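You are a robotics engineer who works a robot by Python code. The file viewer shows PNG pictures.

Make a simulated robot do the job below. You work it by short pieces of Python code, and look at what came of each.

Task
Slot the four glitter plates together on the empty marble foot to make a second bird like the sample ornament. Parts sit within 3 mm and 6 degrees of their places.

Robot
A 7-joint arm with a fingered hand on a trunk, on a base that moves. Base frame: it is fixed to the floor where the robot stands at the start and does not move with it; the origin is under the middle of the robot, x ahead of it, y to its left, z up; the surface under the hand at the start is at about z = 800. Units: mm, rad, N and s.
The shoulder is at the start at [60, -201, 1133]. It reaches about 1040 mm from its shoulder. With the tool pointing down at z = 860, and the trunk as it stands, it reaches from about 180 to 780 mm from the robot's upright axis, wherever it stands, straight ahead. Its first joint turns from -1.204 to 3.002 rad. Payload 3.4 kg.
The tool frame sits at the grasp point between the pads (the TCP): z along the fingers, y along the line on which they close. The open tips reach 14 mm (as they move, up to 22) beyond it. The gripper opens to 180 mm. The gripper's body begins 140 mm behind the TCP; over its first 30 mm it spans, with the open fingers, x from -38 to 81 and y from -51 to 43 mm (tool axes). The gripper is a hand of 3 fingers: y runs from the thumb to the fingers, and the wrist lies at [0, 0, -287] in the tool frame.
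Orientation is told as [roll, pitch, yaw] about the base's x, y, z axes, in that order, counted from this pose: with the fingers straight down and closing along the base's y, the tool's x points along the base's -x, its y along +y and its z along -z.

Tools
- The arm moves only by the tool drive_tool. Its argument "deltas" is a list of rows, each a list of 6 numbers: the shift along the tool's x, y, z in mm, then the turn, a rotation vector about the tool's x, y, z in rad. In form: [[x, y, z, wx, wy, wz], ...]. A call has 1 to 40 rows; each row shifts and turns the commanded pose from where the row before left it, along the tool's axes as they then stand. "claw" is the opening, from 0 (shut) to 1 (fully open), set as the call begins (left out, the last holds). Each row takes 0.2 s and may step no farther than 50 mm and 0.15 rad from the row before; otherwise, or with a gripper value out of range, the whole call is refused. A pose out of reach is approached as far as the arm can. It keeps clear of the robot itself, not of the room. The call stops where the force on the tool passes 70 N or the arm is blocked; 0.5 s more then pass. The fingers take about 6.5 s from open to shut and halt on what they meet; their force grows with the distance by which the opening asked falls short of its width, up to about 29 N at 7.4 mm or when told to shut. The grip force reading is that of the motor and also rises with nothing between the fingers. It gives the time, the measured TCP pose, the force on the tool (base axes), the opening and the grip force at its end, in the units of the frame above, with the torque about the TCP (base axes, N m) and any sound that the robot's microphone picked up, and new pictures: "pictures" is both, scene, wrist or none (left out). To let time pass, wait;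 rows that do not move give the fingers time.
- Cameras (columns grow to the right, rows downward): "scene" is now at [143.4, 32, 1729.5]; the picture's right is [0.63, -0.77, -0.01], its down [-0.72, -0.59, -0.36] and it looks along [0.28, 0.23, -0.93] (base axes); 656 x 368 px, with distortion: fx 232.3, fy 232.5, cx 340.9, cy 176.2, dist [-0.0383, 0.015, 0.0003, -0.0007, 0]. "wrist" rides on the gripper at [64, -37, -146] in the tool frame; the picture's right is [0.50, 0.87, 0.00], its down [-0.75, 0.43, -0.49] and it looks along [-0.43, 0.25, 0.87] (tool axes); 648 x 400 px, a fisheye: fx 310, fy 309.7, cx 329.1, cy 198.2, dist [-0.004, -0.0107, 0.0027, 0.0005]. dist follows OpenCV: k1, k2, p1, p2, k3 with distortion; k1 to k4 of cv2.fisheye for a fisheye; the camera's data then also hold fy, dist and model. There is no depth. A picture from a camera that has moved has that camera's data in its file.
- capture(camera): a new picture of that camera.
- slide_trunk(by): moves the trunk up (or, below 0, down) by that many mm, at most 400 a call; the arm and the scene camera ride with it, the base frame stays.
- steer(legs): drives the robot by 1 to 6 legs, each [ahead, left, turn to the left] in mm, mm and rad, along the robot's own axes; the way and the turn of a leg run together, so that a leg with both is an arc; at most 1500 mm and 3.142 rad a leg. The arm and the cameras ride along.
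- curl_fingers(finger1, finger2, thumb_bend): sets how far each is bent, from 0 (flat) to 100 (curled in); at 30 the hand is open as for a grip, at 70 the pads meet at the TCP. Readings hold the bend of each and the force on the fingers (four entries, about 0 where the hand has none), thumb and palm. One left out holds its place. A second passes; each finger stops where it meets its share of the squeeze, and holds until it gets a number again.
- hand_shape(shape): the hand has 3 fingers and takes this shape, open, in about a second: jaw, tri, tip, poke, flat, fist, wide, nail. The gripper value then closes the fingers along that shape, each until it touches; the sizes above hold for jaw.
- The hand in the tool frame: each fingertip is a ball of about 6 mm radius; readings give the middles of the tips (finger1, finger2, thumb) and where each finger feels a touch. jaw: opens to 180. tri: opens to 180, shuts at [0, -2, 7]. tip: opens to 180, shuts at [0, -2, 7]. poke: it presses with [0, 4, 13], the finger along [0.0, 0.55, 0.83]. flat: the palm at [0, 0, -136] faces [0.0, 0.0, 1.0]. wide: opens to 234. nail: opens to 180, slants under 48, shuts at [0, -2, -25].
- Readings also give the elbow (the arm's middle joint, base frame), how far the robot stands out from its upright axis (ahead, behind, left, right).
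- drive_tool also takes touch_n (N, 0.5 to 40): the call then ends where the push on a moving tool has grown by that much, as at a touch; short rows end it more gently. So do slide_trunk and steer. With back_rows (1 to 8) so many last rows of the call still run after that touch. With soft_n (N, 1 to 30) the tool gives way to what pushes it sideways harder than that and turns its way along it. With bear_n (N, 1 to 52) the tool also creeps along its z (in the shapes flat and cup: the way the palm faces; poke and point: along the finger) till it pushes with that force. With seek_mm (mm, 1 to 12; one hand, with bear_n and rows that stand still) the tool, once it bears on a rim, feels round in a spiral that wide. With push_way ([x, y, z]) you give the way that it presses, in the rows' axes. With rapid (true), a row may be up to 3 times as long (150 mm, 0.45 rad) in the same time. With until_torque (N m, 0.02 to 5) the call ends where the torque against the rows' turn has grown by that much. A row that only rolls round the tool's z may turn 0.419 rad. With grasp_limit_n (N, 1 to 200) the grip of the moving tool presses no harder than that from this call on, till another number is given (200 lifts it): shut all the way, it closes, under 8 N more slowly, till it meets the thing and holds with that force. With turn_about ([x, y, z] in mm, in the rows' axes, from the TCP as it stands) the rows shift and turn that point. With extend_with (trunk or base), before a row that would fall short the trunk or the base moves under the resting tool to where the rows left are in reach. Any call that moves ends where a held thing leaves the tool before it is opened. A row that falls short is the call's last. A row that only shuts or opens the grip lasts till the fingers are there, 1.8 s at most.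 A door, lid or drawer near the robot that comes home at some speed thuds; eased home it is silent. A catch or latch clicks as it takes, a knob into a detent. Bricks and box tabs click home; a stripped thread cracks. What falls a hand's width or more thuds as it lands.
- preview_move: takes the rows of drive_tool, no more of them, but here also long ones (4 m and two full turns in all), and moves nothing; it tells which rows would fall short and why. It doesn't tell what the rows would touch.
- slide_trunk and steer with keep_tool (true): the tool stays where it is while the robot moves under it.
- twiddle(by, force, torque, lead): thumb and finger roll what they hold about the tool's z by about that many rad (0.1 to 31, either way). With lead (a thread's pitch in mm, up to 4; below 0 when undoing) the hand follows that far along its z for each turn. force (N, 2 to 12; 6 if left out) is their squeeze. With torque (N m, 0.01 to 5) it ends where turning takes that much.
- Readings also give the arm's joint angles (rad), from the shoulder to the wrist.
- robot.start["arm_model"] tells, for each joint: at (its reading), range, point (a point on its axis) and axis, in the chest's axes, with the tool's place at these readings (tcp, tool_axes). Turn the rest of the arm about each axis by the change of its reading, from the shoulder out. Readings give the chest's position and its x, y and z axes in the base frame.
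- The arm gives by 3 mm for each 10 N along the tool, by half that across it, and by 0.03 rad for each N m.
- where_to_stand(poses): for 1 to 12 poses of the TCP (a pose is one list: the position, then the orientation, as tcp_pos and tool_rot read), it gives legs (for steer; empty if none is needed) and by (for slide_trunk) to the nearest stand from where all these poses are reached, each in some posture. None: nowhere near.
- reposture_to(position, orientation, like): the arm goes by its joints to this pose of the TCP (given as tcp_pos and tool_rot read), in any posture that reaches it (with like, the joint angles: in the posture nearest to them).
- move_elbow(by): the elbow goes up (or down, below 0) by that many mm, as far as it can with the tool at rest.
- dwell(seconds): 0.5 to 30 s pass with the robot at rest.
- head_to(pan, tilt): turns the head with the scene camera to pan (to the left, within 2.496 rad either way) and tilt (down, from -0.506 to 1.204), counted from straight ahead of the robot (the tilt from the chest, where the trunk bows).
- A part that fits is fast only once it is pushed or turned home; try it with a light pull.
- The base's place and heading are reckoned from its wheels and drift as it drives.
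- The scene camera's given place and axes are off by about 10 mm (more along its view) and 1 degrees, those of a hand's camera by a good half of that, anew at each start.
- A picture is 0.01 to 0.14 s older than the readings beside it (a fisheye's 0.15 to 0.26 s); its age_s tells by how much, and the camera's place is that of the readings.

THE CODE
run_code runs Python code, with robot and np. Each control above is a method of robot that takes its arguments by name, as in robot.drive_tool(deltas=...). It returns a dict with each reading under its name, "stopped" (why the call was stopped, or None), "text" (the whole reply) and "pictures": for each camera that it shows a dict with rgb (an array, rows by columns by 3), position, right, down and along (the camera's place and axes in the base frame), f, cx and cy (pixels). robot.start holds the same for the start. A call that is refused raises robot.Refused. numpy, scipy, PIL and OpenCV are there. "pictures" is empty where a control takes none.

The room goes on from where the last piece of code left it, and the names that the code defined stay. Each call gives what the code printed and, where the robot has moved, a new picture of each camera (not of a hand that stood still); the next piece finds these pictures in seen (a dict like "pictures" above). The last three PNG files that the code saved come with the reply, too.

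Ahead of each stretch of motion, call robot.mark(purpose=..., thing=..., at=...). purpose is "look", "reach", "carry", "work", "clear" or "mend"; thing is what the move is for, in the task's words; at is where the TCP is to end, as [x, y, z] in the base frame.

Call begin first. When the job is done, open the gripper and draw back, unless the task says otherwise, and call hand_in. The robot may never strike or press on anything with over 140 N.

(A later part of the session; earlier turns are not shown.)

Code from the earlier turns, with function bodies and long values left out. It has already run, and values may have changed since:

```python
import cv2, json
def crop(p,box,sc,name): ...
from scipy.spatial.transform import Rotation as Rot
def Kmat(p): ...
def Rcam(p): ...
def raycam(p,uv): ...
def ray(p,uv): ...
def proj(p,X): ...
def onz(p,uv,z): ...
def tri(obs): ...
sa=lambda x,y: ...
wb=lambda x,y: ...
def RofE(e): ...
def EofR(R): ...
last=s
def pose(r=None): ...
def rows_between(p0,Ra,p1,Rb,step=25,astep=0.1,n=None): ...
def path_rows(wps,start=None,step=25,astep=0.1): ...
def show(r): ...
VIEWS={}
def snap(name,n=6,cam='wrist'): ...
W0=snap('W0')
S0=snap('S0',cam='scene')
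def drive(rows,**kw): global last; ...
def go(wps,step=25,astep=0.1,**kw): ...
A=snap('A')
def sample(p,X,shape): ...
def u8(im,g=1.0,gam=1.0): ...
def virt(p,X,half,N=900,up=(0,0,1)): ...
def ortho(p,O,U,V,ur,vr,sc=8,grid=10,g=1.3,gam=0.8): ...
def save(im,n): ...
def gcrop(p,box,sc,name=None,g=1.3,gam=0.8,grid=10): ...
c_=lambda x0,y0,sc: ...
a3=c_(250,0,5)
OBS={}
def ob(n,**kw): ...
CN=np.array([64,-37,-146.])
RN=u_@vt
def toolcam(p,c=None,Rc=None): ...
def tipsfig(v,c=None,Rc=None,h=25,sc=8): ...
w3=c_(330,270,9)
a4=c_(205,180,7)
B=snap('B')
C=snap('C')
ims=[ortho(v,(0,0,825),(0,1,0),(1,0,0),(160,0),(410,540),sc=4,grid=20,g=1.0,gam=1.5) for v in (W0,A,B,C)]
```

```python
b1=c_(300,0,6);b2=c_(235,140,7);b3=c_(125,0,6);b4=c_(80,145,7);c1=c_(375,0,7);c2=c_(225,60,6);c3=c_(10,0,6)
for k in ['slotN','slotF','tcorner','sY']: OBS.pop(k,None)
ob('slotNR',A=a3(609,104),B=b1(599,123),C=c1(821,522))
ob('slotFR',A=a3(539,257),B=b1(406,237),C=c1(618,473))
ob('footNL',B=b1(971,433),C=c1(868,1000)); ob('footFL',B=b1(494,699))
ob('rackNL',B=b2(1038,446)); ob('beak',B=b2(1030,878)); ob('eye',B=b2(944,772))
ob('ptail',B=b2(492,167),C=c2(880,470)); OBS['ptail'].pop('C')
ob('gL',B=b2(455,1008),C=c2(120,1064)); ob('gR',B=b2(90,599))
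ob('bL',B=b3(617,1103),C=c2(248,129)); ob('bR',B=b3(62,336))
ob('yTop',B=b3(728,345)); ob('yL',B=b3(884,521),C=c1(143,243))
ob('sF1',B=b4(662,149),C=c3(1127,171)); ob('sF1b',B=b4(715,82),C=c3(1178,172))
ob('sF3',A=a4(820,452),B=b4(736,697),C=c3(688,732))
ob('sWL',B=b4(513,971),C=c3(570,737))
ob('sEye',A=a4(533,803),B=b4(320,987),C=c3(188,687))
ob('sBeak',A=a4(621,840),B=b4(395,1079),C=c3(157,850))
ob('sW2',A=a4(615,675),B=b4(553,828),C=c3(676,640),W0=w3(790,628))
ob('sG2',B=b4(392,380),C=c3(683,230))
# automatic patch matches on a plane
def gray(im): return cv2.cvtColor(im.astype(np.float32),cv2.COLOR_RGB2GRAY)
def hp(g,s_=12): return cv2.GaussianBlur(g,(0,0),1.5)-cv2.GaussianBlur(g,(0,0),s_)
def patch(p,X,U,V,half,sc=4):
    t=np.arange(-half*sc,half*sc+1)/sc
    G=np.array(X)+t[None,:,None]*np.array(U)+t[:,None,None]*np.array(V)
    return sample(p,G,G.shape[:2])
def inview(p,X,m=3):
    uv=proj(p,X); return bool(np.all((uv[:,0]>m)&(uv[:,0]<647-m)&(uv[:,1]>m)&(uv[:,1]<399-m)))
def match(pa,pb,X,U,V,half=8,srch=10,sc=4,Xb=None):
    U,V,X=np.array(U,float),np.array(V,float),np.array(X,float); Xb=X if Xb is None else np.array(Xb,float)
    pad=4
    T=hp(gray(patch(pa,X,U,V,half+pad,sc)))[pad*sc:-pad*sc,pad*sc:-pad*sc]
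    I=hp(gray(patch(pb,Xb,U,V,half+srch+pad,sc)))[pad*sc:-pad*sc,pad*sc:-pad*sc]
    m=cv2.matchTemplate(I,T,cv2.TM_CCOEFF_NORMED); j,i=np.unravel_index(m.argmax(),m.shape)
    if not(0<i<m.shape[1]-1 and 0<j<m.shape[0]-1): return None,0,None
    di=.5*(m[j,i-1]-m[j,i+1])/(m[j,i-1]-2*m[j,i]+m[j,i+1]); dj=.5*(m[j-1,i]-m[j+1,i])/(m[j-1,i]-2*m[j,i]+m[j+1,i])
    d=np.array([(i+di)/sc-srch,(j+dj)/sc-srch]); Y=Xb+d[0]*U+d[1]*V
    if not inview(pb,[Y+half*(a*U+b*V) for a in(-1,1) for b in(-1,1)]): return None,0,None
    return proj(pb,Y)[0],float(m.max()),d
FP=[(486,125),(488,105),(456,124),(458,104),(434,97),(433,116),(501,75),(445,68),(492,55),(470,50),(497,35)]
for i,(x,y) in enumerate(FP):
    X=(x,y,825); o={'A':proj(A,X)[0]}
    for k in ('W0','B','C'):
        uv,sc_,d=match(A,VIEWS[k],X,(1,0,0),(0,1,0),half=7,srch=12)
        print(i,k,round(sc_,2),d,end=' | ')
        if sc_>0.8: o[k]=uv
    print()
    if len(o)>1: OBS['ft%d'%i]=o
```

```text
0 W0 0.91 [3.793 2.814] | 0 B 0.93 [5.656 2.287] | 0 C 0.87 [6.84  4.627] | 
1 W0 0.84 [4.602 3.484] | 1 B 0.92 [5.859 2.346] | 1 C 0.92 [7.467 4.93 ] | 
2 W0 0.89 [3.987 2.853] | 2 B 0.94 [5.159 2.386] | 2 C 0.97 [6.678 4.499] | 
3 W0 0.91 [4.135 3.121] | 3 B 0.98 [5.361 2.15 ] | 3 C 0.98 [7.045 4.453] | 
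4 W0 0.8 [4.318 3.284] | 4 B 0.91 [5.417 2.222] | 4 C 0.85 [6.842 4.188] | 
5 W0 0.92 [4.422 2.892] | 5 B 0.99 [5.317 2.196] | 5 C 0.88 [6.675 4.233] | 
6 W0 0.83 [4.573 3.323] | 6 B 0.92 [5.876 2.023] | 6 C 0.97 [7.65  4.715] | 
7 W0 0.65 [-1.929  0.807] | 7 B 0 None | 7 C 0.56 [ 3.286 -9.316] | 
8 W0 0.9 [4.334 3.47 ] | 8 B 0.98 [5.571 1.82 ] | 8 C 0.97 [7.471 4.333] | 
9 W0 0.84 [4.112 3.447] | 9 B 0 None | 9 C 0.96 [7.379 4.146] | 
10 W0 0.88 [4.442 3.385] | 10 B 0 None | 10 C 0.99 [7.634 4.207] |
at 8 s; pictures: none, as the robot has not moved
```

```python
from scipy.optimize import least_squares
def handpose(v,mode='cam'):
    Rh=Rcam(v)@RN.T; u_,_,vt=np.linalg.svd(Rh); Rh=u_@vt; ph=v['position']-Rh@CN
    p,R=pose(v['read'])
    if mode=='cam': return ph,Rh
    if mode=='tcp': return p,R
    return (p+ph)/2,Rh@Rot.from_rotvec(Rot.from_matrix(Rh.T@R).as_rotvec()/2).as_matrix()
def camof(v,ph,Rh,he):
    q=dict(v); q['position']=ph+Rh@(CN+he[:3]); Rc=Rh@Rot.from_rotvec(he[3:]).as_matrix()@RN
    q['right'],q['down'],q['along']=Rc.T; q['ph']=ph;q['Rh']=Rh; return q
def BA(names,mode='cam',sp=0.6,sr=0.002,obs=None,verbose=True,extra=None):
    obs=obs or OBS
    O={n:{k:uv for k,uv in o.items() if k in names} for n,o in obs.items()}; O={n:o for n,o in O.items() if len(o)>1}
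    pn=list(O); X0=np.array([tri([(VIEWS[k],uv) for k,uv in O[n].items()])[0] for n in pn])
    HP={k:handpose(VIEWS[k],mode) for k in names}
    idx={k:[i for i,n in enumerate(pn) if k in O[n]] for k in names}
    UV={k:np.array([O[pn[i]][k] for i in idx[k]]).reshape(-1,2) for k in names}
    W={k:np.array([1/.25 if pn[i][:2] in('ft','au') else 1/.5 for i in idx[k]]) for k in names}
    nv=len(names)
    def cams(x):
        return {k:camof(VIEWS[k],HP[k][0]+x[6+6*j:9+6*j],Rot.from_rotvec(x[9+6*j:12+6*j]).as_matrix()@HP[k][1],x[:6]) for j,k in enumerate(names)}
    def f(x):
        cs=cams(x); X=x[6+6*nv:].reshape(-1,3)
        r=[((proj(cs[k],X[idx[k]])-UV[k])*W[k][:,None]).ravel() for k in names]
        r.append(x[:3]/5); r.append(x[3:6]/0.01); r.append((x[6:6+6*nv].reshape(-1,6)/np.array([sp]*3+[sr]*3)).ravel())
        if extra: r.append(extra(x[:6],dict(zip(pn,X))))
        return np.concatenate(r)
    x0=np.r_[np.zeros(6+6*nv),X0.ravel()]
    so=least_squares(f,x0,loss='soft_l1',f_scale=2,x_scale='jac')
    x=so.x; cs=cams(x); X=dict(zip(pn,x[6+6*nv:].reshape(-1,3)))
    cov=np.linalg.inv(so.jac.T@so.jac)
    print(mode,'cost',round(so.cost,1),'he',x[:3],x[3:6]*1000,'sd',np.sqrt(np.diag(cov))[:3],np.sqrt(np.diag(cov))[3:6]*1000)
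    for j,k in enumerate(names): print('  ',k,x[6+6*j:9+6*j],x[9+6*j:12+6*j]*1000)
    if verbose:
        for n in pn:
            if n[:2]!='au': print(n,X[n].round(1),{k:round(float(np.linalg.norm(proj(cs[k],X[n])[0]-uv)),1) for k,uv in O[n].items()})
    return x[:6],cs,X
N4=['W0','A','B','C']
BA(N4,'tcp',verbose=False); BA(N4,'avg',verbose=False)
HE,CS,XP=BA(N4,'cam')
```

```text
tcp cost 70.1 he [-2.601  7.189  1.735] [ -6.768   0.575 -11.065] sd [1.637 1.438 3.204] [2.787 3.106 5.375]
   W0 [-0.173 -0.318 -0.478] [-2.2    0.374  2.617]
   A [-0.176  0.866  0.618] [-0.162 -1.993  1.776]
   B [ 0.848 -0.271 -0.544] [0.928 2.572 0.142]
   C [-0.362 -0.132  0.412] [-0.317 -0.351 -5.732]
avg cost 69.9 he [-1.907  6.699  4.167] [ -6.52   -0.329 -10.032] sd [1.58  1.449 3.179] [2.707 3.09  5.229]
   W0 [-0.147 -0.27  -0.382] [-1.619  0.614  1.414]
   A [0.016 0.907 0.69 ] [-0.461 -2.183  1.542]
   B [ 0.334 -0.501 -0.384] [1.256 2.875 1.217]
   C [-0.194  0.002  0.133] [-0.307 -0.935 -6.322]
cam cost 72.3 he [-1.023  6.202  6.999] [-6.22  -1.425 -8.297] sd [1.591 1.471 3.306] [2.671 3.111 5.282]
   W0 [-0.101 -0.216 -0.294] [-1.036  0.867  0.374]
   A [0.205 0.904 0.763] [-0.851 -2.374  1.429]
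   B [-0.092 -0.751 -0.22 ] [1.616 3.204 2.485]
   C [-0.01   0.128 -0.143] [-0.293 -1.624 -6.747]
footNL [425.9 135.9 824.7] {'W0': 0.7, 'A': 0.2, 'B': 0.1, 'C': 0.4}
footFL [505.1 150.5 822.4] {'W0': 0.4, 'A': 0.2, 'B': 0.2}
footFR [524.6  31.7 823.5] {'W0': 0.1, 'A': 0.0}
rackNL [539.5 249.7 809.1] {'W0': 0.1, 'A': 0.2, 'B': 0.2}
rackNR [552.2  11.2 805.8] {'W0': 0.7, 'A': 0.4}
beak [556.3 281.  867.7] {'W0': 0.5, 'A': 0.2, 'B': 0.4}
eye [556.8 245.1 877.3] {'W0': 0.3, 'A': 0.1, 'B': 0.1}
ptail [563.2 133.3 892.9] {'W0': 0.8, 'A': 0.9, 'B': 1.1}
gL [637.3 258.8 883.5] {'W0': 0.9, 'A': 0.3, 'B': 0.0, 'C': 0.3}
gR [641.7 171.6 883.6] {'W0': 0.4, 'A': 0.3, 'B': 0.3}
bL [643.4 135.2 867. ] {'W0': 0.4, 'A': 0.1, 'B': 0.4, 'C': 0.2}
bR [650.5  -0.7 866.7] {'W0': 0.1, 'A': 0.2, 'B': 0.1}
yTop [567.9  51.3 876.3] {'W0': 0.9, 'A': 0.7, 'B': 1.1}
yL [565.7  79.9 863.3] {'W0': 1.1, 'A': 0.5, 'B': 0.8, 'C': 0.5}
sF1 [718.8 107.7 824.4] {'W0': 0.3, 'A': 0.4, 'B': 0.2, 'C': 0.4}
sF1b [719.3 107.5 803.1] {'W0': 0.2, 'A': 0.3, 'B': 0.2, 'C': 0.1}
sF2 [783.5  61.4 824.4] {'W0': 0.3, 'A': 0.3}
sF2b [783.1  61.5 803.5] {'W0': 0.2, 'A': 0.2}
sWL [721.1 157.5 943.5] {'W0': 0.6, 'A': 0.4, 'B': 0.2, 'C': 0.3}
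sWR [829.7  78.2 944.3] {'W0': 0.0, 'A': 0.0}
sG1 [762.6 142.5 829.5] {'W0': 0.1, 'A': 0.1}
sG2 [798.4 117.9 828.4] {'W0': 1.6, 'A': 0.2, 'B': 1.5, 'C': 4.9}
sLeaf [749.  155.6 883.5] {'W0': 0.0, 'A': 0.0}
slotNR [460.8  77.6 824. ] {'A': 0.2, 'B': 0.3, 'C': 0.1}
slotFR [490.9  82.9 824. ] {'A': 0.2, 'B': 0.4, 'C': 0.2}
sF3 [789.7 205.  823.4] {'A': 0.3, 'B': 0.8, 'C': 0.4}
sEye [811.6 170.4 919.3] {'A': 0.2, 'B': 0.1, 'C': 0.1}
sBeak [830.5 197.9 913.4] {'A': 0.2, 'B': 0.2, 'C': 0.1}
sW2 [723.1 154.1 922.1] {'A': 0.2, 'B': 0.5, 'C': 0.3, 'W0': 0.5}
ft0 [488.  132.2 824.3] {'A': 0.1, 'W0': 0.2, 'B': 0.1, 'C': 0.1}
ft1 [490.5 112.8 824. ] {'A': 0.2, 'W0': 0.3, 'B': 0.0, 'C': 0.0}
ft2 [458.4 130.9 824.4] {'A': 0.1, 'W0': 0.1, 'B': 0.2, 'C': 0.1}
ft3 [460.7 111.3 824.2] {'A': 0.0, 'W0': 0.1, 'B': 0.1, 'C': 0.1}
ft4 [437.2 104.2 824.3] {'A': 0.1, 'B': 0.1, 'C': 0.1}
ft5 [436.  122.8 824.4] {'A': 0.1, 'W0': 0.1, 'B': 0.0, 'C': 0.1}
ft6 [503.5  83.3 824.1] {'A': 0.1, 'W0': 0.2, 'B': 0.1, 'C': 0.0}
ft8 [494.7  63.4 824.3] {'A': 0.1, 'W0': 0.1, 'B': 0.1, 'C': 0.1}
ft9 [473.   58.3 824.3] {'A': 0.1, 'W0': 0.1, 'C': 0.1}
ft10 [499.8  43.8 824.3] {'A': 0.1, 'W0': 0.1, 'C': 0.1}
at 8 s; pictures: none, as the robot has not moved
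```

```python
OBS.pop('sG2',None)
DIRS=np.array([[.866,.5,0],[-.866,.5,0],[0,-1,0]])
# inner-edge points of the fingertips: finger1 (u,v), finger2 (u,v), thumb (u,v), at tip radius r, tip z
TIPS=[(95.8,6.9,(475.6,92),(321.4,294),(168.6,92.5)),(64.9,7.9,(423,118),(321.7,260),(220.3,117.5)),(33.2,7.8,(366.7,145.5),(321.5,217),(275,146))]
def tipres(he,X=None,par=None):
    T=toolcam(A,CN+he[:3],Rot.from_rotvec(he[3:]).as_matrix()@RN)
    def res(par):
        a,b=par; rho=7.; r=[]
        for rr,z,f1,f2,th in TIPS:
            c=DIRS*(rr+a)+[0,0,z+b]; uv=proj(T,c); rp=310*rho/np.linalg.norm(c-T['position'],axis=1)
            r+=[uv[0,0]-rp[0]-f1[0],(uv[0,1]-f1[1])/2,(uv[1,0]-f2[0])*2,uv[1,1]-rp[1]-f2[1],uv[2,0]+rp[2]-th[0],(uv[2,1]-th[1])/2,(uv[0,1]-f1[1])-(uv[2,1]-th[1])]
        return np.r_[r,(a-1)/1.5,(b+1)/2.]
    p_=np.array([1.,-1]); r0=res(p_); J=np.array([res(p_+e)-r0 for e in np.eye(2)]).T
    d=-np.linalg.lstsq(J,r0,rcond=None)[0]; tipres.par=p_+d
    return r0+J@d
def extra(he,X):
    z=np.array([X[n][2] for n in X if n[:2]=='ft']); 
    return np.r_[tipres(he),(z-z.mean())/.2,(X['sF1'][2]-z.mean())/.4,(X['bL'][2]-X['bR'][2])/1.]
for m in('tcp','cam','avg'):
    HE,CS,XP=BA(N4,m,extra=extra,verbose=(m=='avg'),sp=0.8,sr=0.003); print(tipres(HE),tipres.par)
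```

```text
tcp cost 42.4 he [-2.283  4.706  6.276] [-7.737 -1.625 -7.228] sd [0.68  0.512 1.826] [2.568 2.666 1.776]
   W0 [ 0.061 -0.106 -0.338] [-1.704 -0.58   2.87 ]
   A [-0.748  1.902  0.321] [-0.742 -2.354  1.483]
   B [ 0.916 -0.228 -0.303] [0.765 2.403 0.816]
   C [-0.179 -1.077  0.32 ] [-0.812  0.388 -4.266]
[-0.515  0.73   1.064 -0.655  0.434  0.398  0.664 -0.181 -0.209 -0.241 -0.426 -0.471 -0.078 -0.261  0.12  -0.065 -0.613  1.145 -0.108 -0.425  0.721
  0.199 -1.127] [ 1.299 -3.253]
cam cost 42.8 he [-2.282  4.617  7.542] [-8.189 -1.895 -7.62 ] sd [0.673 0.508 1.686] [2.559 2.679 1.775]
   W0 [-0.145  0.023 -0.166] [-1.083  0.297  1.179]
   A [0.012 2.03  0.497] [-1.751 -2.592  1.508]
   B [-0.256 -0.728 -0.03 ] [1.951 3.208 3.795]
   C [ 0.397 -0.669 -0.283] [-0.49  -1.115 -4.921]
[-0.425  0.801  0.985 -0.621  0.384  0.409  0.783 -0.145 -0.137 -0.293 -0.394 -0.455 -0.045 -0.185  0.091  0.01  -0.628  1.164 -0.026 -0.367  0.756
  0.158 -0.58 ] [ 1.237 -2.16 ]
avg cost 41.6 he [-2.278  4.655  6.885] [-7.967 -1.745 -7.442] sd [0.675 0.509 1.735] [2.556 2.665 1.772]
   W0 [-0.049 -0.036 -0.253] [-1.389 -0.129  1.988]
   A [-0.364  1.972  0.412] [-1.234 -2.472  1.454]
   B [ 0.317 -0.465 -0.168] [1.344 2.769 2.243]
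   C [ 0.094 -0.864  0.018] [-0.653 -0.355 -4.64 ]
footNL [428.  137.3 824.5] {'W0': 0.8, 'A': 0.2, 'B': 0.1, 'C': 0.4}
footFL [507.5 152.  822.2] {'W0': 0.3, 'A': 0.2, 'B': 0.2}
footFR [527.1  32.6 823.2] {'W0': 0.1, 'A': 0.1}
rackNL [542.1 251.6 809.2] {'W0': 0.1, 'A': 0.3, 'B': 0.3}
rackNR [554.8  12.1 805.4] {'W0': 0.7, 'A': 0.5}
beak [559.  283.  867.9] {'W0': 0.6, 'A': 0.2, 'B': 0.4}
eye [559.5 246.9 877.5] {'W0': 0.3, 'A': 0.1, 'B': 0.1}
ptail [565.9 134.5 893.1] {'W0': 0.7, 'A': 0.9, 'B': 1.0}
gL [640.1 260.2 884. ] {'W0': 0.8, 'A': 0.2, 'B': 0.2, 'C': 0.1}
gR [644.7 173.1 883.8] {'W0': 0.4, 'A': 0.3, 'B': 0.3}
bL [646.4 136.6 867. ] {'W0': 0.3, 'A': 0.2, 'B': 0.4, 'C': 0.3}
bR [653.3   0.1 866.8] {'W0': 0.1, 'A': 0.1, 'B': 0.0}
yTop [570.6  52.3 876.4] {'W0': 0.8, 'A': 0.7, 'B': 1.1}
yL [568.5  81.  863.1] {'W0': 1.1, 'A': 0.6, 'B': 0.7, 'C': 0.6}
sF1 [721.9 109.1 824.1] {'W0': 0.4, 'A': 0.3, 'B': 0.1, 'C': 0.3}
sF1b [722.2 108.9 803.2] {'W0': 0.2, 'A': 0.2, 'B': 0.2, 'C': 0.1}
sF2 [787.2  62.5 824.2] {'W0': 0.3, 'A': 0.3}
sF2b [786.8  62.6 803.2] {'W0': 0.3, 'A': 0.2}
sWL [723.7 158.5 944.2] {'W0': 0.3, 'A': 0.3, 'B': 0.0, 'C': 0.1}
sWR [833.7  79.2 944.7] {'W0': 0.0, 'A': 0.0}
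sG1 [766.3 143.9 829.4] {'W0': 0.2, 'A': 0.1}
sLeaf [752.6 157.  883.6] {'W0': 0.0, 'A': 0.0}
slotNR [463.1  78.7 823.7] {'A': 0.2, 'B': 0.3, 'C': 0.1}
slotFR [493.3  84.1 823.7] {'A': 0.2, 'B': 0.4, 'C': 0.2}
sF3 [791.6 206.  824.7] {'A': 0.3, 'B': 0.8, 'C': 0.3}
sEye [812.9 171.1 920.6] {'A': 0.3, 'B': 0.2, 'C': 0.1}
sBeak [831.3 198.3 914.9] {'A': 0.1, 'B': 0.2, 'C': 0.1}
sW2 [725.8 155.2 922.7] {'A': 0.2, 'B': 0.6, 'C': 0.1, 'W0': 0.3}
ft0 [490.4 133.6 824. ] {'A': 0.1, 'W0': 0.2, 'B': 0.1, 'C': 0.2}
ft1 [492.9 114.1 824. ] {'A': 0.3, 'W0': 0.3, 'B': 0.0, 'C': 0.1}
ft2 [460.7 132.3 824.1] {'A': 0.2, 'W0': 0.1, 'B': 0.2, 'C': 0.1}
ft3 [463.  112.6 824. ] {'A': 0.0, 'W0': 0.1, 'B': 0.1, 'C': 0.1}
ft4 [439.4 105.4 824. ] {'A': 0.1, 'B': 0.1, 'C': 0.1}
ft5 [438.2 124.1 824.1] {'A': 0.0, 'W0': 0.1, 'B': 0.0, 'C': 0.1}
ft6 [506.   84.5 823.9] {'A': 0.2, 'W0': 0.1, 'B': 0.1, 'C': 0.1}
ft8 [497.1  64.5 824. ] {'A': 0.1, 'W0': 0.1, 'B': 0.1, 'C': 0.0}
ft9 [475.4  59.4 824. ] {'A': 0.0, 'W0': 0.2, 'C': 0.1}
ft10 [502.3  44.9 824. ] {'A': 0.1, 'W0': 0.0, 'C': 0.1}
[-0.476  0.77   1.021 -0.639  0.417  0.405  0.729 -0.163 -0.17  -0.269 -0.408 -0.46  -0.06  -0.22   0.112 -0.026 -0.62   1.161 -0.07  -0.396  0.74
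  0.182 -0.857] [ 1.273 -2.714]
at 8 s; pictures: none, as the robot has not moved
```

```python
ya=0.052; UR=np.array([-np.sin(ya),np.cos(ya),0]); NR=np.array([np.cos(ya),np.sin(ya),0]); Z=np.array([0,0,1.])
Og=(XP['gL']+XP['gR'])/2*[1,1,0]; Ob=(XP['bL']+XP['bR'])/2*[1,1,0]; Oy=XP['yTop']*[1,1,0]
Op=XP['eye']*[1,1,0]; Op=Op+UR*((Og-Op)@UR)
print(Og,Ob,Oy,Op)
save(np.hstack([ortho(CS[k],Og,UR,Z,(50,-50),(800,900),sc=7) for k in('A','B')]),'a.png')
save(ortho(CS['A'],Op,UR,Z,(80,-90),(795,910),sc=8),'b.png')
save(np.vstack([ortho(CS['A'],Ob,UR,Z,(75,-75),(800,875),sc=7),ortho(CS['A'],Oy,UR,Z,(75,-75),(800,885),sc=7)]),'c.png')
```

```text
[642.414 216.649   0.   ] [649.84   68.363   0.   ] [570.59   52.276   0.   ] [561.297 212.427   0.   ]
at 8 s; pictures: a.png, b.png, c.png
```

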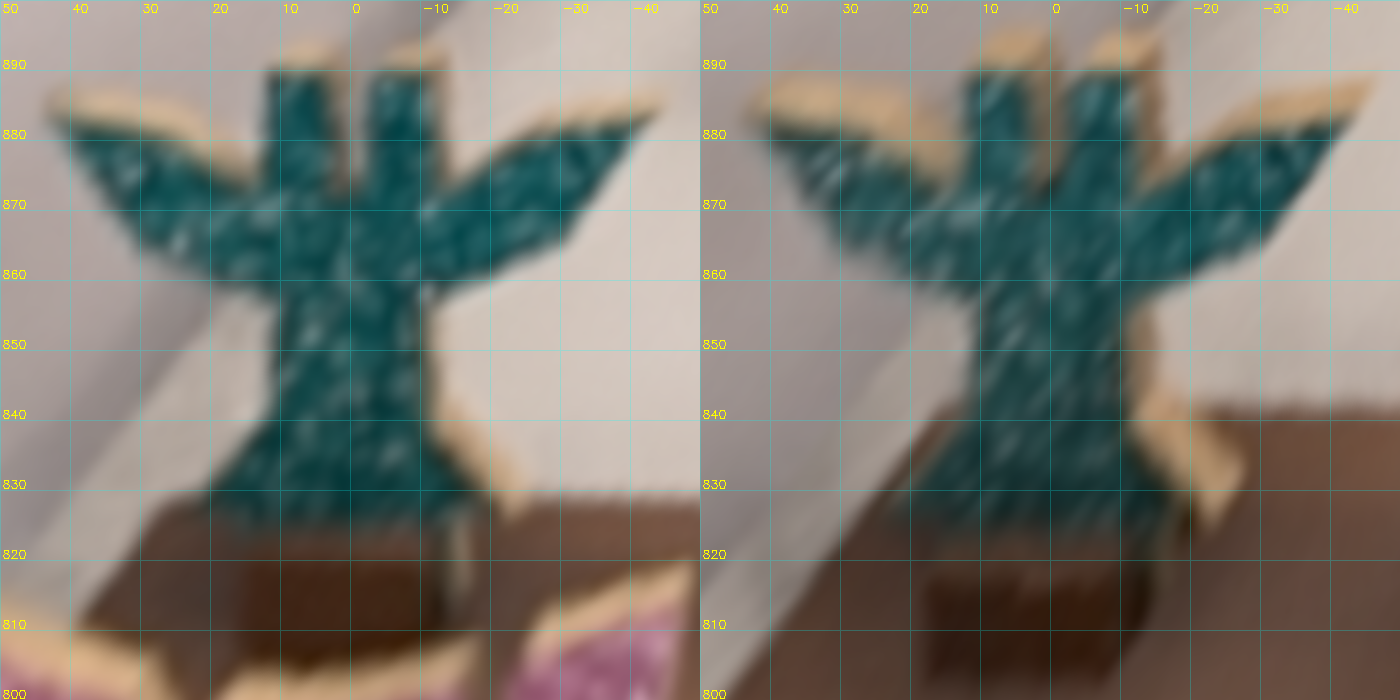

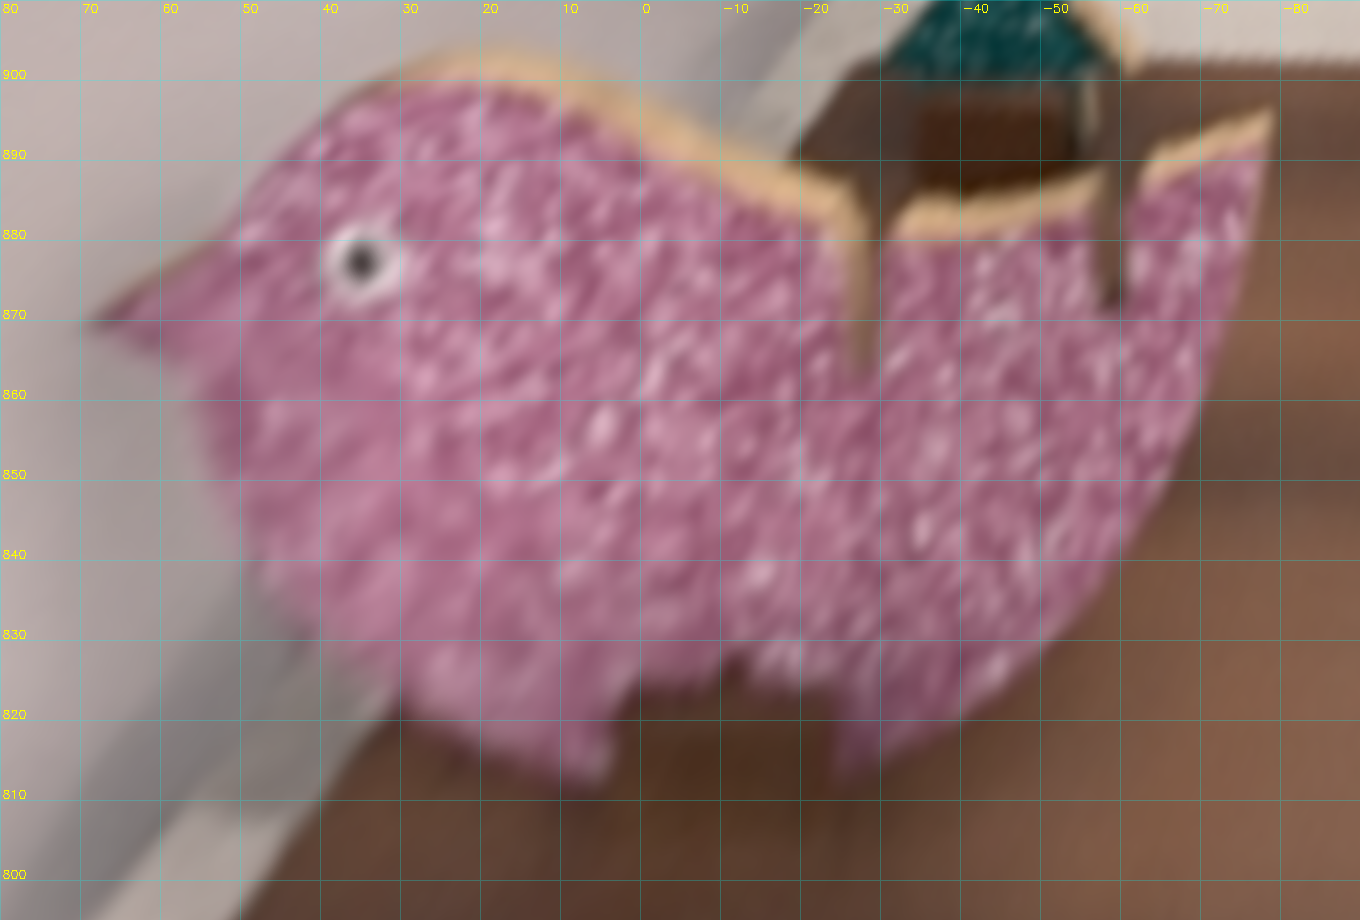

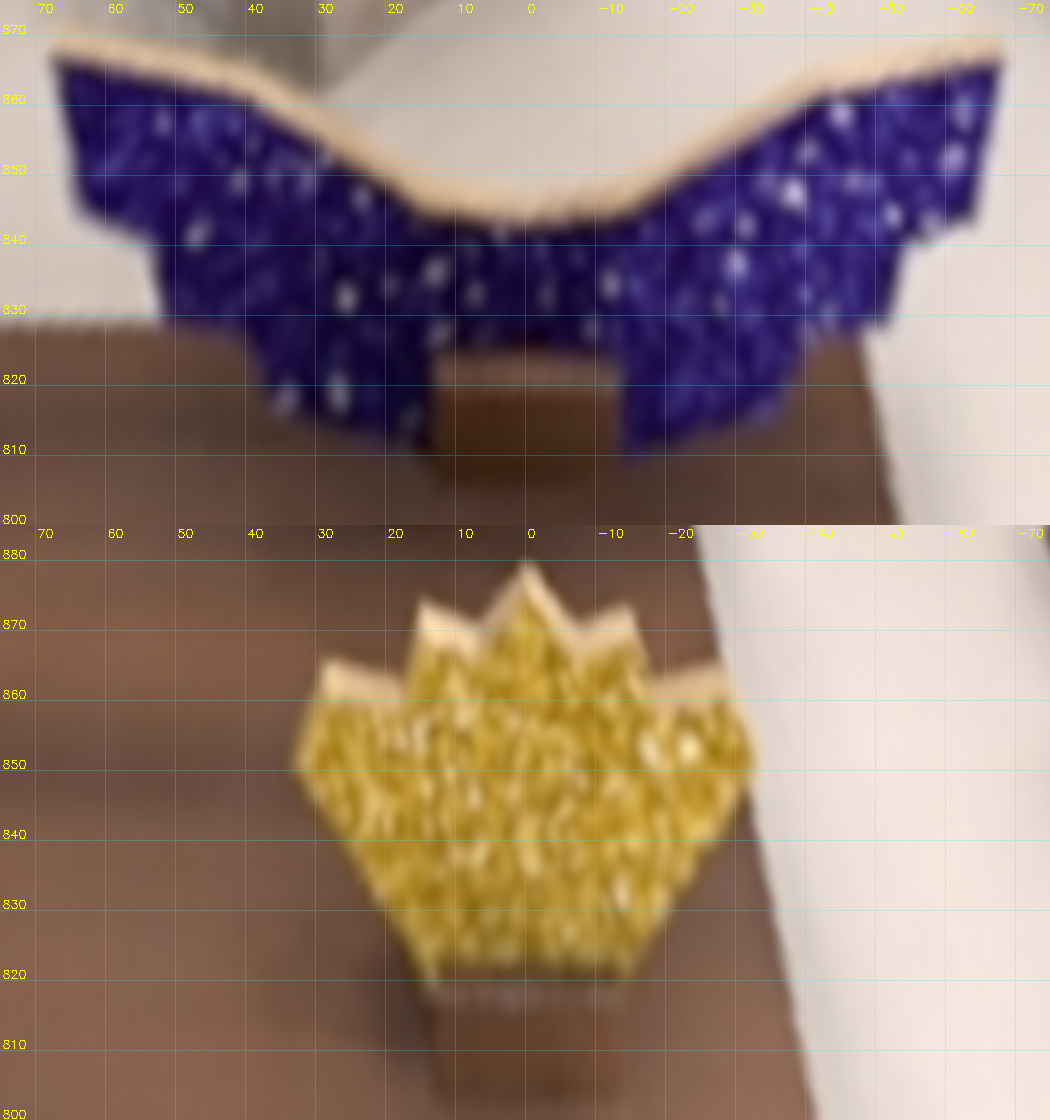

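```python
def TC(v,he=None):
    he=HE if he is None else he
    return toolcam(v,CN+he[:3],Rot.from_rotvec(he[3:]).as_matrix()@RN)
def onplane(p,uv,O,n):
    d=ray(p,uv); n=np.array(n,float); return p['position']+d*(((np.array(O)-p['position'])@n)/(d@n))[:,None]
T=TC(A)
print('thumb knuckle',onplane(T,[(69.5,178),(64,171),(102,175.5)],(8,0,0),(1,0,0)))
print('thumb distal joint',onplane(T,[(134,115),(170,137),(219,158)],(5,0,0),(1,0,0)))
# table's left edge
print(onz(CS['B'],[(187,280.5),(250,262),(400,208),(500,174)],802.5))
print(onz(CS['C'],[(489,243),(400,230),(280,207),(200,190)],802.5))
print(onz(CS['A'],[(593,65),(550,112),(341,268)],802.5))
save(np.hstack([gcrop(B,(100,250,260,400),4,g=1.0,gam=1.6),gcrop(A,(270,250,430,400),4,g=1.2,gam=1.6)]),'a.png')
gcrop(S0,(190,0,470,368),3,'b.png')
gcrop(C,(0,100,200,280),5,'c.png',g=1.1,gam=1.6)
```

```text
thumb knuckle [[  8.    -75.729 -86.18 ]
 [  8.    -78.851 -85.126]
 [  8.    -69.477 -78.882]]
thumb distal joint [[  5.    -85.731 -35.969]
 [  5.    -66.689 -38.308]
 [  5.    -46.115 -35.587]]
[[879.718 284.8   802.5  ]
 [743.726 281.91  802.5  ]
 [527.617 270.359 802.5  ]
 [404.905 271.443 802.5  ]]
[[353.584 264.825 802.5  ]
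 [481.029 272.131 802.5  ]
 [617.907 275.509 802.5  ]
 [708.404 277.024 802.5  ]]
[[353.844 264.723 802.5  ]
 [424.488 274.645 802.5  ]
 [878.418 288.119 802.5  ]]
at 8 s; pictures: a.png, b.png, c.png
```

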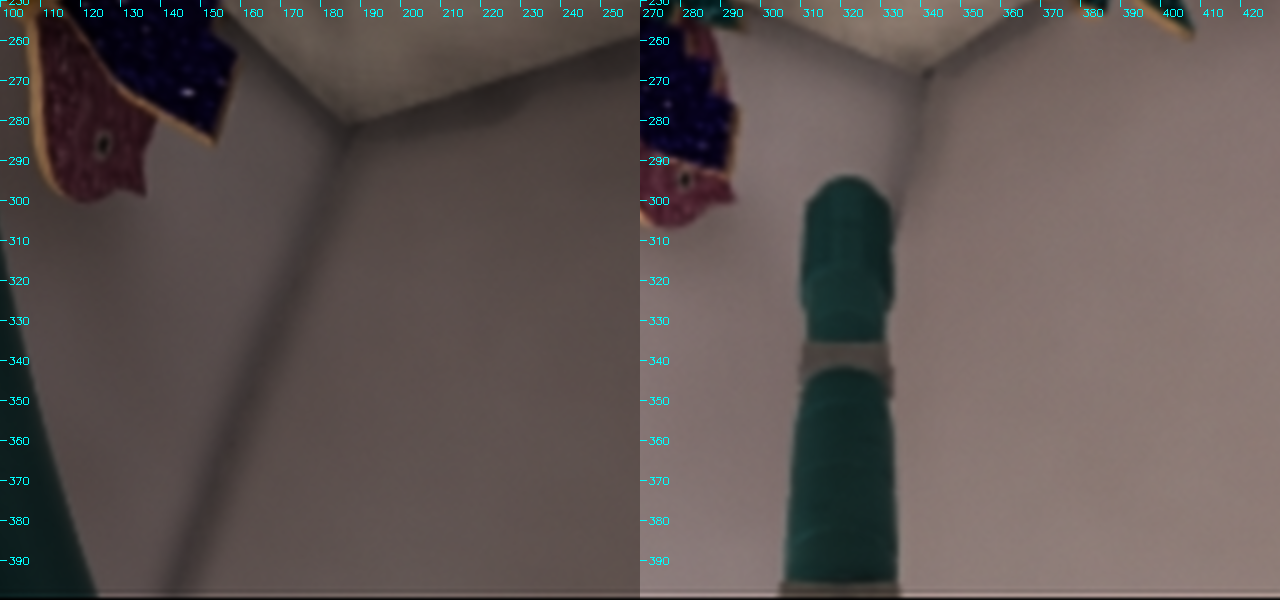

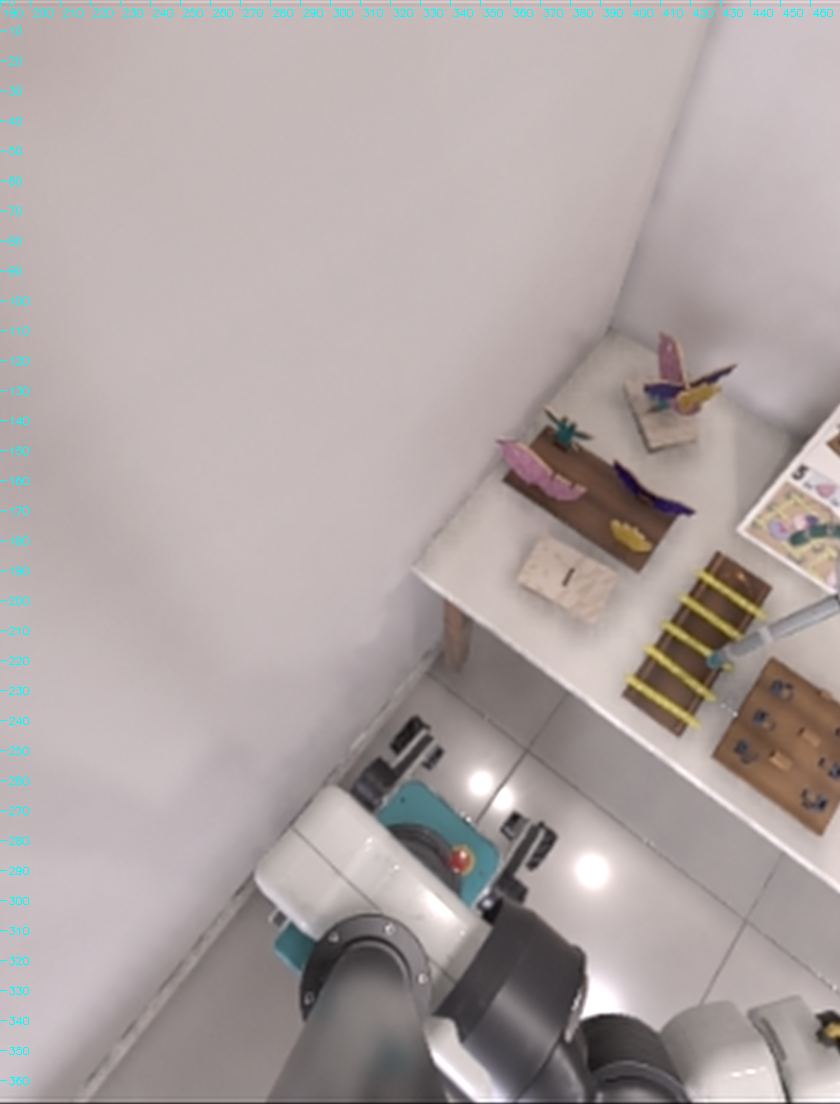

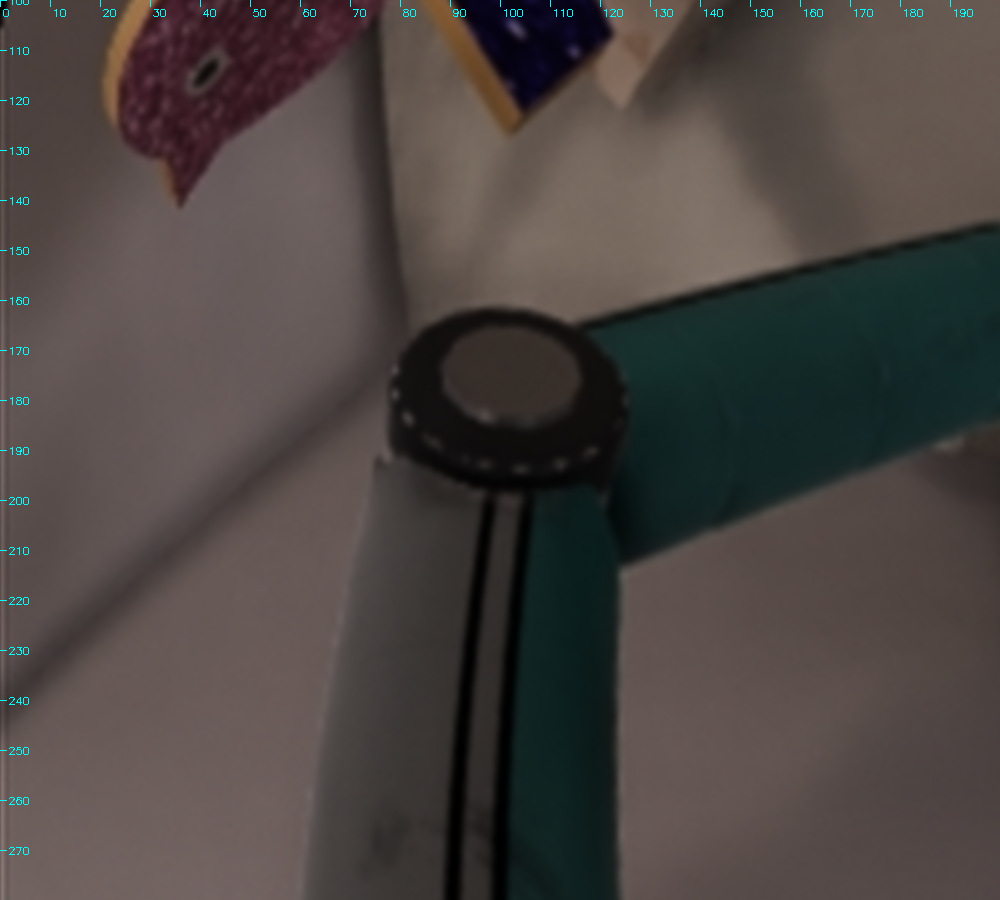

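```python
# refine the scene camera against the fitted points
so_={'footNL':sa(257,625),'footFL':sa(313,537),'footFR':sa(457,612),'rackNL':sa(230,420),'rackNR':sa(500,603),'beak':sa(218,345),'gL':sa(313,280),'bL':sa(452,385),'bR':sa(612,487),'sWR':sa(695,192),'sWL':sa(512,235),'sF1':sa(522,355),'sF2':sa(620,338),'gR':sa(408,337)}
def pnp(p,X,uv,prior=None):
    X=np.array(X,float);uv=np.array(uv,float)
    def mk(x):
        q=dict(p); q['position']=p['position']+x[:3]; q['right'],q['down'],q['along']=(Rot.from_rotvec(x[3:]).as_matrix()@Rcam(p)).T; return q
    f=lambda x: np.r_[(proj(mk(x),X)-uv).ravel()/.4,x/np.array(prior or [10]*3+[.02]*3)]
    so=least_squares(f,np.zeros(6),loss='soft_l1',f_scale=2); return mk(so.x),so.x,np.linalg.norm(proj(mk(so.x),X)-uv,axis=1)
S0c,x,e=pnp(S0,[XP[k] for k in so_],list(so_.values())); print(x,e)
L={'B':(CS['B'],[(179.5,300),(168,325),(158,355),(144,395)]),'A':(CS['A'],[(340,275),(337,290),(334,302)]),'C':(CS['C'],[(70,180),(40,203),(4,236)]),'S':(S0c,[(399,92),(410,58),(419,30),(428,3)]),'W0':(CS['W0'],[(408,360),(410,375),(412,392)])}
A_=[];b_=[]
for k,(p,uv) in L.items():
    d=ray(p,uv); az=np.arctan2(d[:,1],d[:,0]); print(k,p['position'],np.degrees(az)); a=az.mean(); n=np.array([-np.sin(a),np.cos(a)]); A_.append(n); b_.append(n@p['position'][:2])
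xx=np.linalg.lstsq(np.array(A_),np.array(b_),rcond=None)[0]; print(xx,np.array(A_)@xx-b_)
f_=c_(190,0,3)
print('skirting bottom',onz(S0c,[f_(90,1100),f_(190,970),f_(255,900),f_(430,668)],0))
print('skirting top',onz(S0c,[f_(75,1100),f_(178,962),f_(250,875),f_(425,652)],80))
print('table',onz(S0c,[f_(413,571),f_(610,330)],802.5))
```

```text
[ 0.316  1.501 29.367 -0.013 -0.01   0.006] [0.482 1.466 0.66  0.566 0.629 0.582 0.576 0.753 0.538 0.409 0.187 0.74  0.373 1.106]
B [ 496.162   50.06  1078.457] [31.649 31.44  31.717 31.725]
A [ 386.726   56.207 1068.305] [25.348 25.39  25.314]
C [ 613.773   97.36  1083.481] [35.846 35.509 35.404]
S [ 143.716   33.501 1758.867] [19.193 19.39  19.52  19.553]
W0 [ 443.038 -175.377 1192.658] [46.687 46.515 46.303]
[891.075 295.55 ] [ 1.896  0.354 -0.194 -1.269 -0.843]
skirting bottom [[-782.849  220.024    0.   ]
 [-487.54   233.759    0.   ]
 [-297.767  222.581    0.   ]
 [ 354.851  257.222    0.   ]]
skirting top [[-759.681  234.411   80.   ]
 [-464.913  254.784   80.   ]
 [-249.846  257.201   80.   ]
 [ 366.971  281.288   80.   ]]
table [[348.877 263.683 802.5  ]
 [877.715 286.178 802.5  ]]
at 8 s; pictures: none, as the robot has not moved
```

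```python
print(last['stands out'])
Eg=(0,-0.26,np.pi/2+ya); Rg=RofE(Eg)
tipG=Og+2*NR-3.2*NR+[0,0,865.5]; Pg=tipG-6*Rg[:,2]; print(Pg)
rows=path_rows([(Pg-40*Rg[:,2],Eg)],step=12,astep=0.06)
print(robot.preview_move(deltas=rows+[[0,0,40,0,0,0]])['text'])
robot.mark(purpose='reach',thing='green glitter plate (stem)',at=[float(v) for v in Pg.round()])
drive(rows,claw=0.2); print(last['stands out'],Pg-40*Rg[:,2])
D=snap('D'); print(handpose(D)[0],EofR(handpose(D)[1]))
gcrop(D,(0,0,648,400),2,'a.png',grid=50)
```

```text
[705.0, 255.0, 242.0, 266.0]
[641.296 215.046 871.298]
every row is in reach
fingertips at the last pose, as now bent (base frame): [[626.0, 186.0, 858.0], [625.0, 241.0, 871.0], [675.0, 216.0, 866.0]]
stopped None; t 10.0; tcp_pos [643.8, 200.5, 911.0]; tool_rot [-0.002, -0.256, 1.622]; force [0.5, -0.3, 0.3]; torque [0.0, -0.02, -0.01]; grip_width 35.4; finger_force 0.1; finger forces [0.1, 0.0, 0.0, 0.0, 0.1, 0.0]; fingertips [[21.6, 12.1, 7.1], [-21.3, 11.3, 7.1], [0.1, -24.3, 8.3]]; joint angles [1.96, -0.024, -1.963, 0.913, -0.941, 1.241, 0.761]; elbow [435.7, -162.8, 1215.2]; chest position [46.2, -1.6, 1135.4]; 
[750.0, 255.0, 247.0, 269.0] [641.831 204.776 909.954]
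[642.795 199.951 910.909] [-0.003 -0.257  1.62 ]
at 10 s; pictures: scene, wrist, a.png
```

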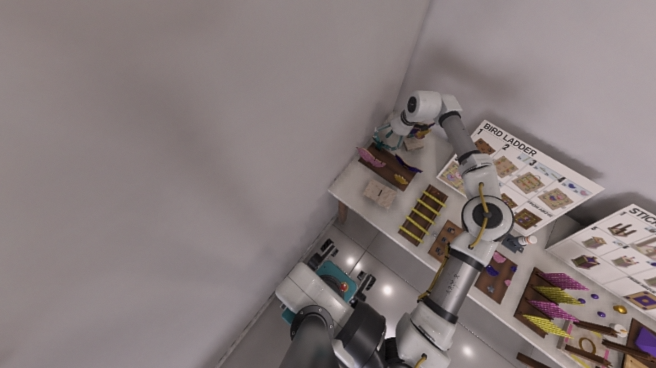

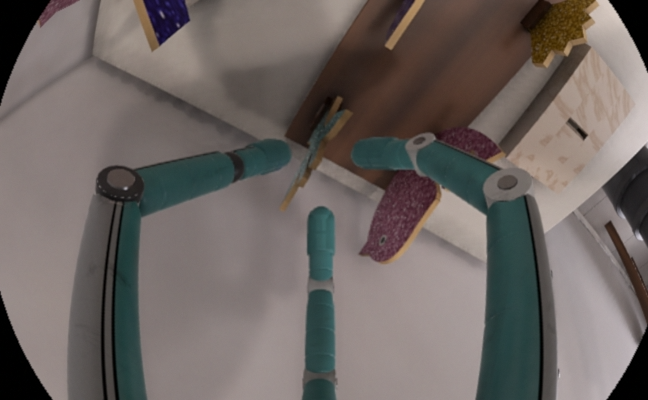

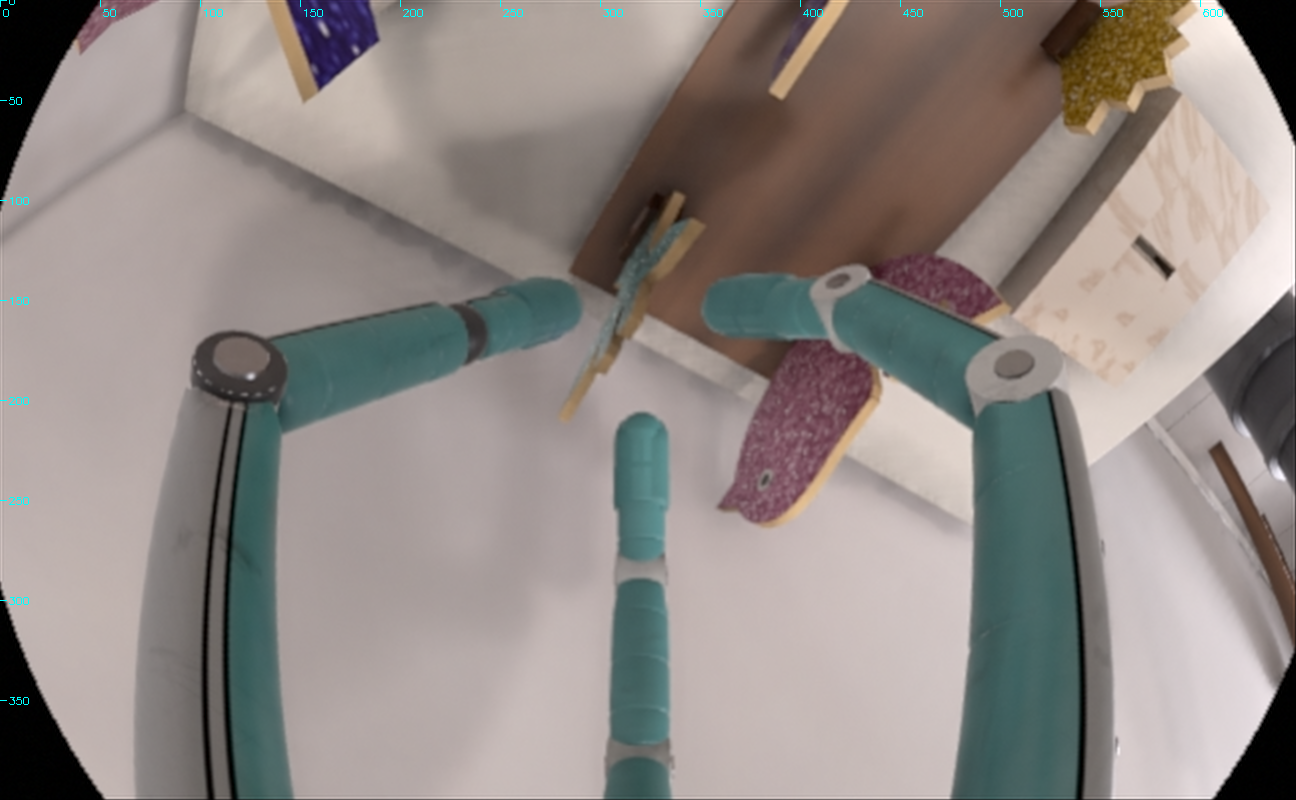

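```python
gcrop(D,(265,20,425,220),6,'a.png')
gcrop(D,(490,0,648,200),6,'b.png')
save(np.hstack([gcrop(D,(345,160,455,275),6),gcrop(D,(100,0,200,115),6)]),'c.png')
```

```text
at 10 s; pictures: a.png, b.png, c.png
```

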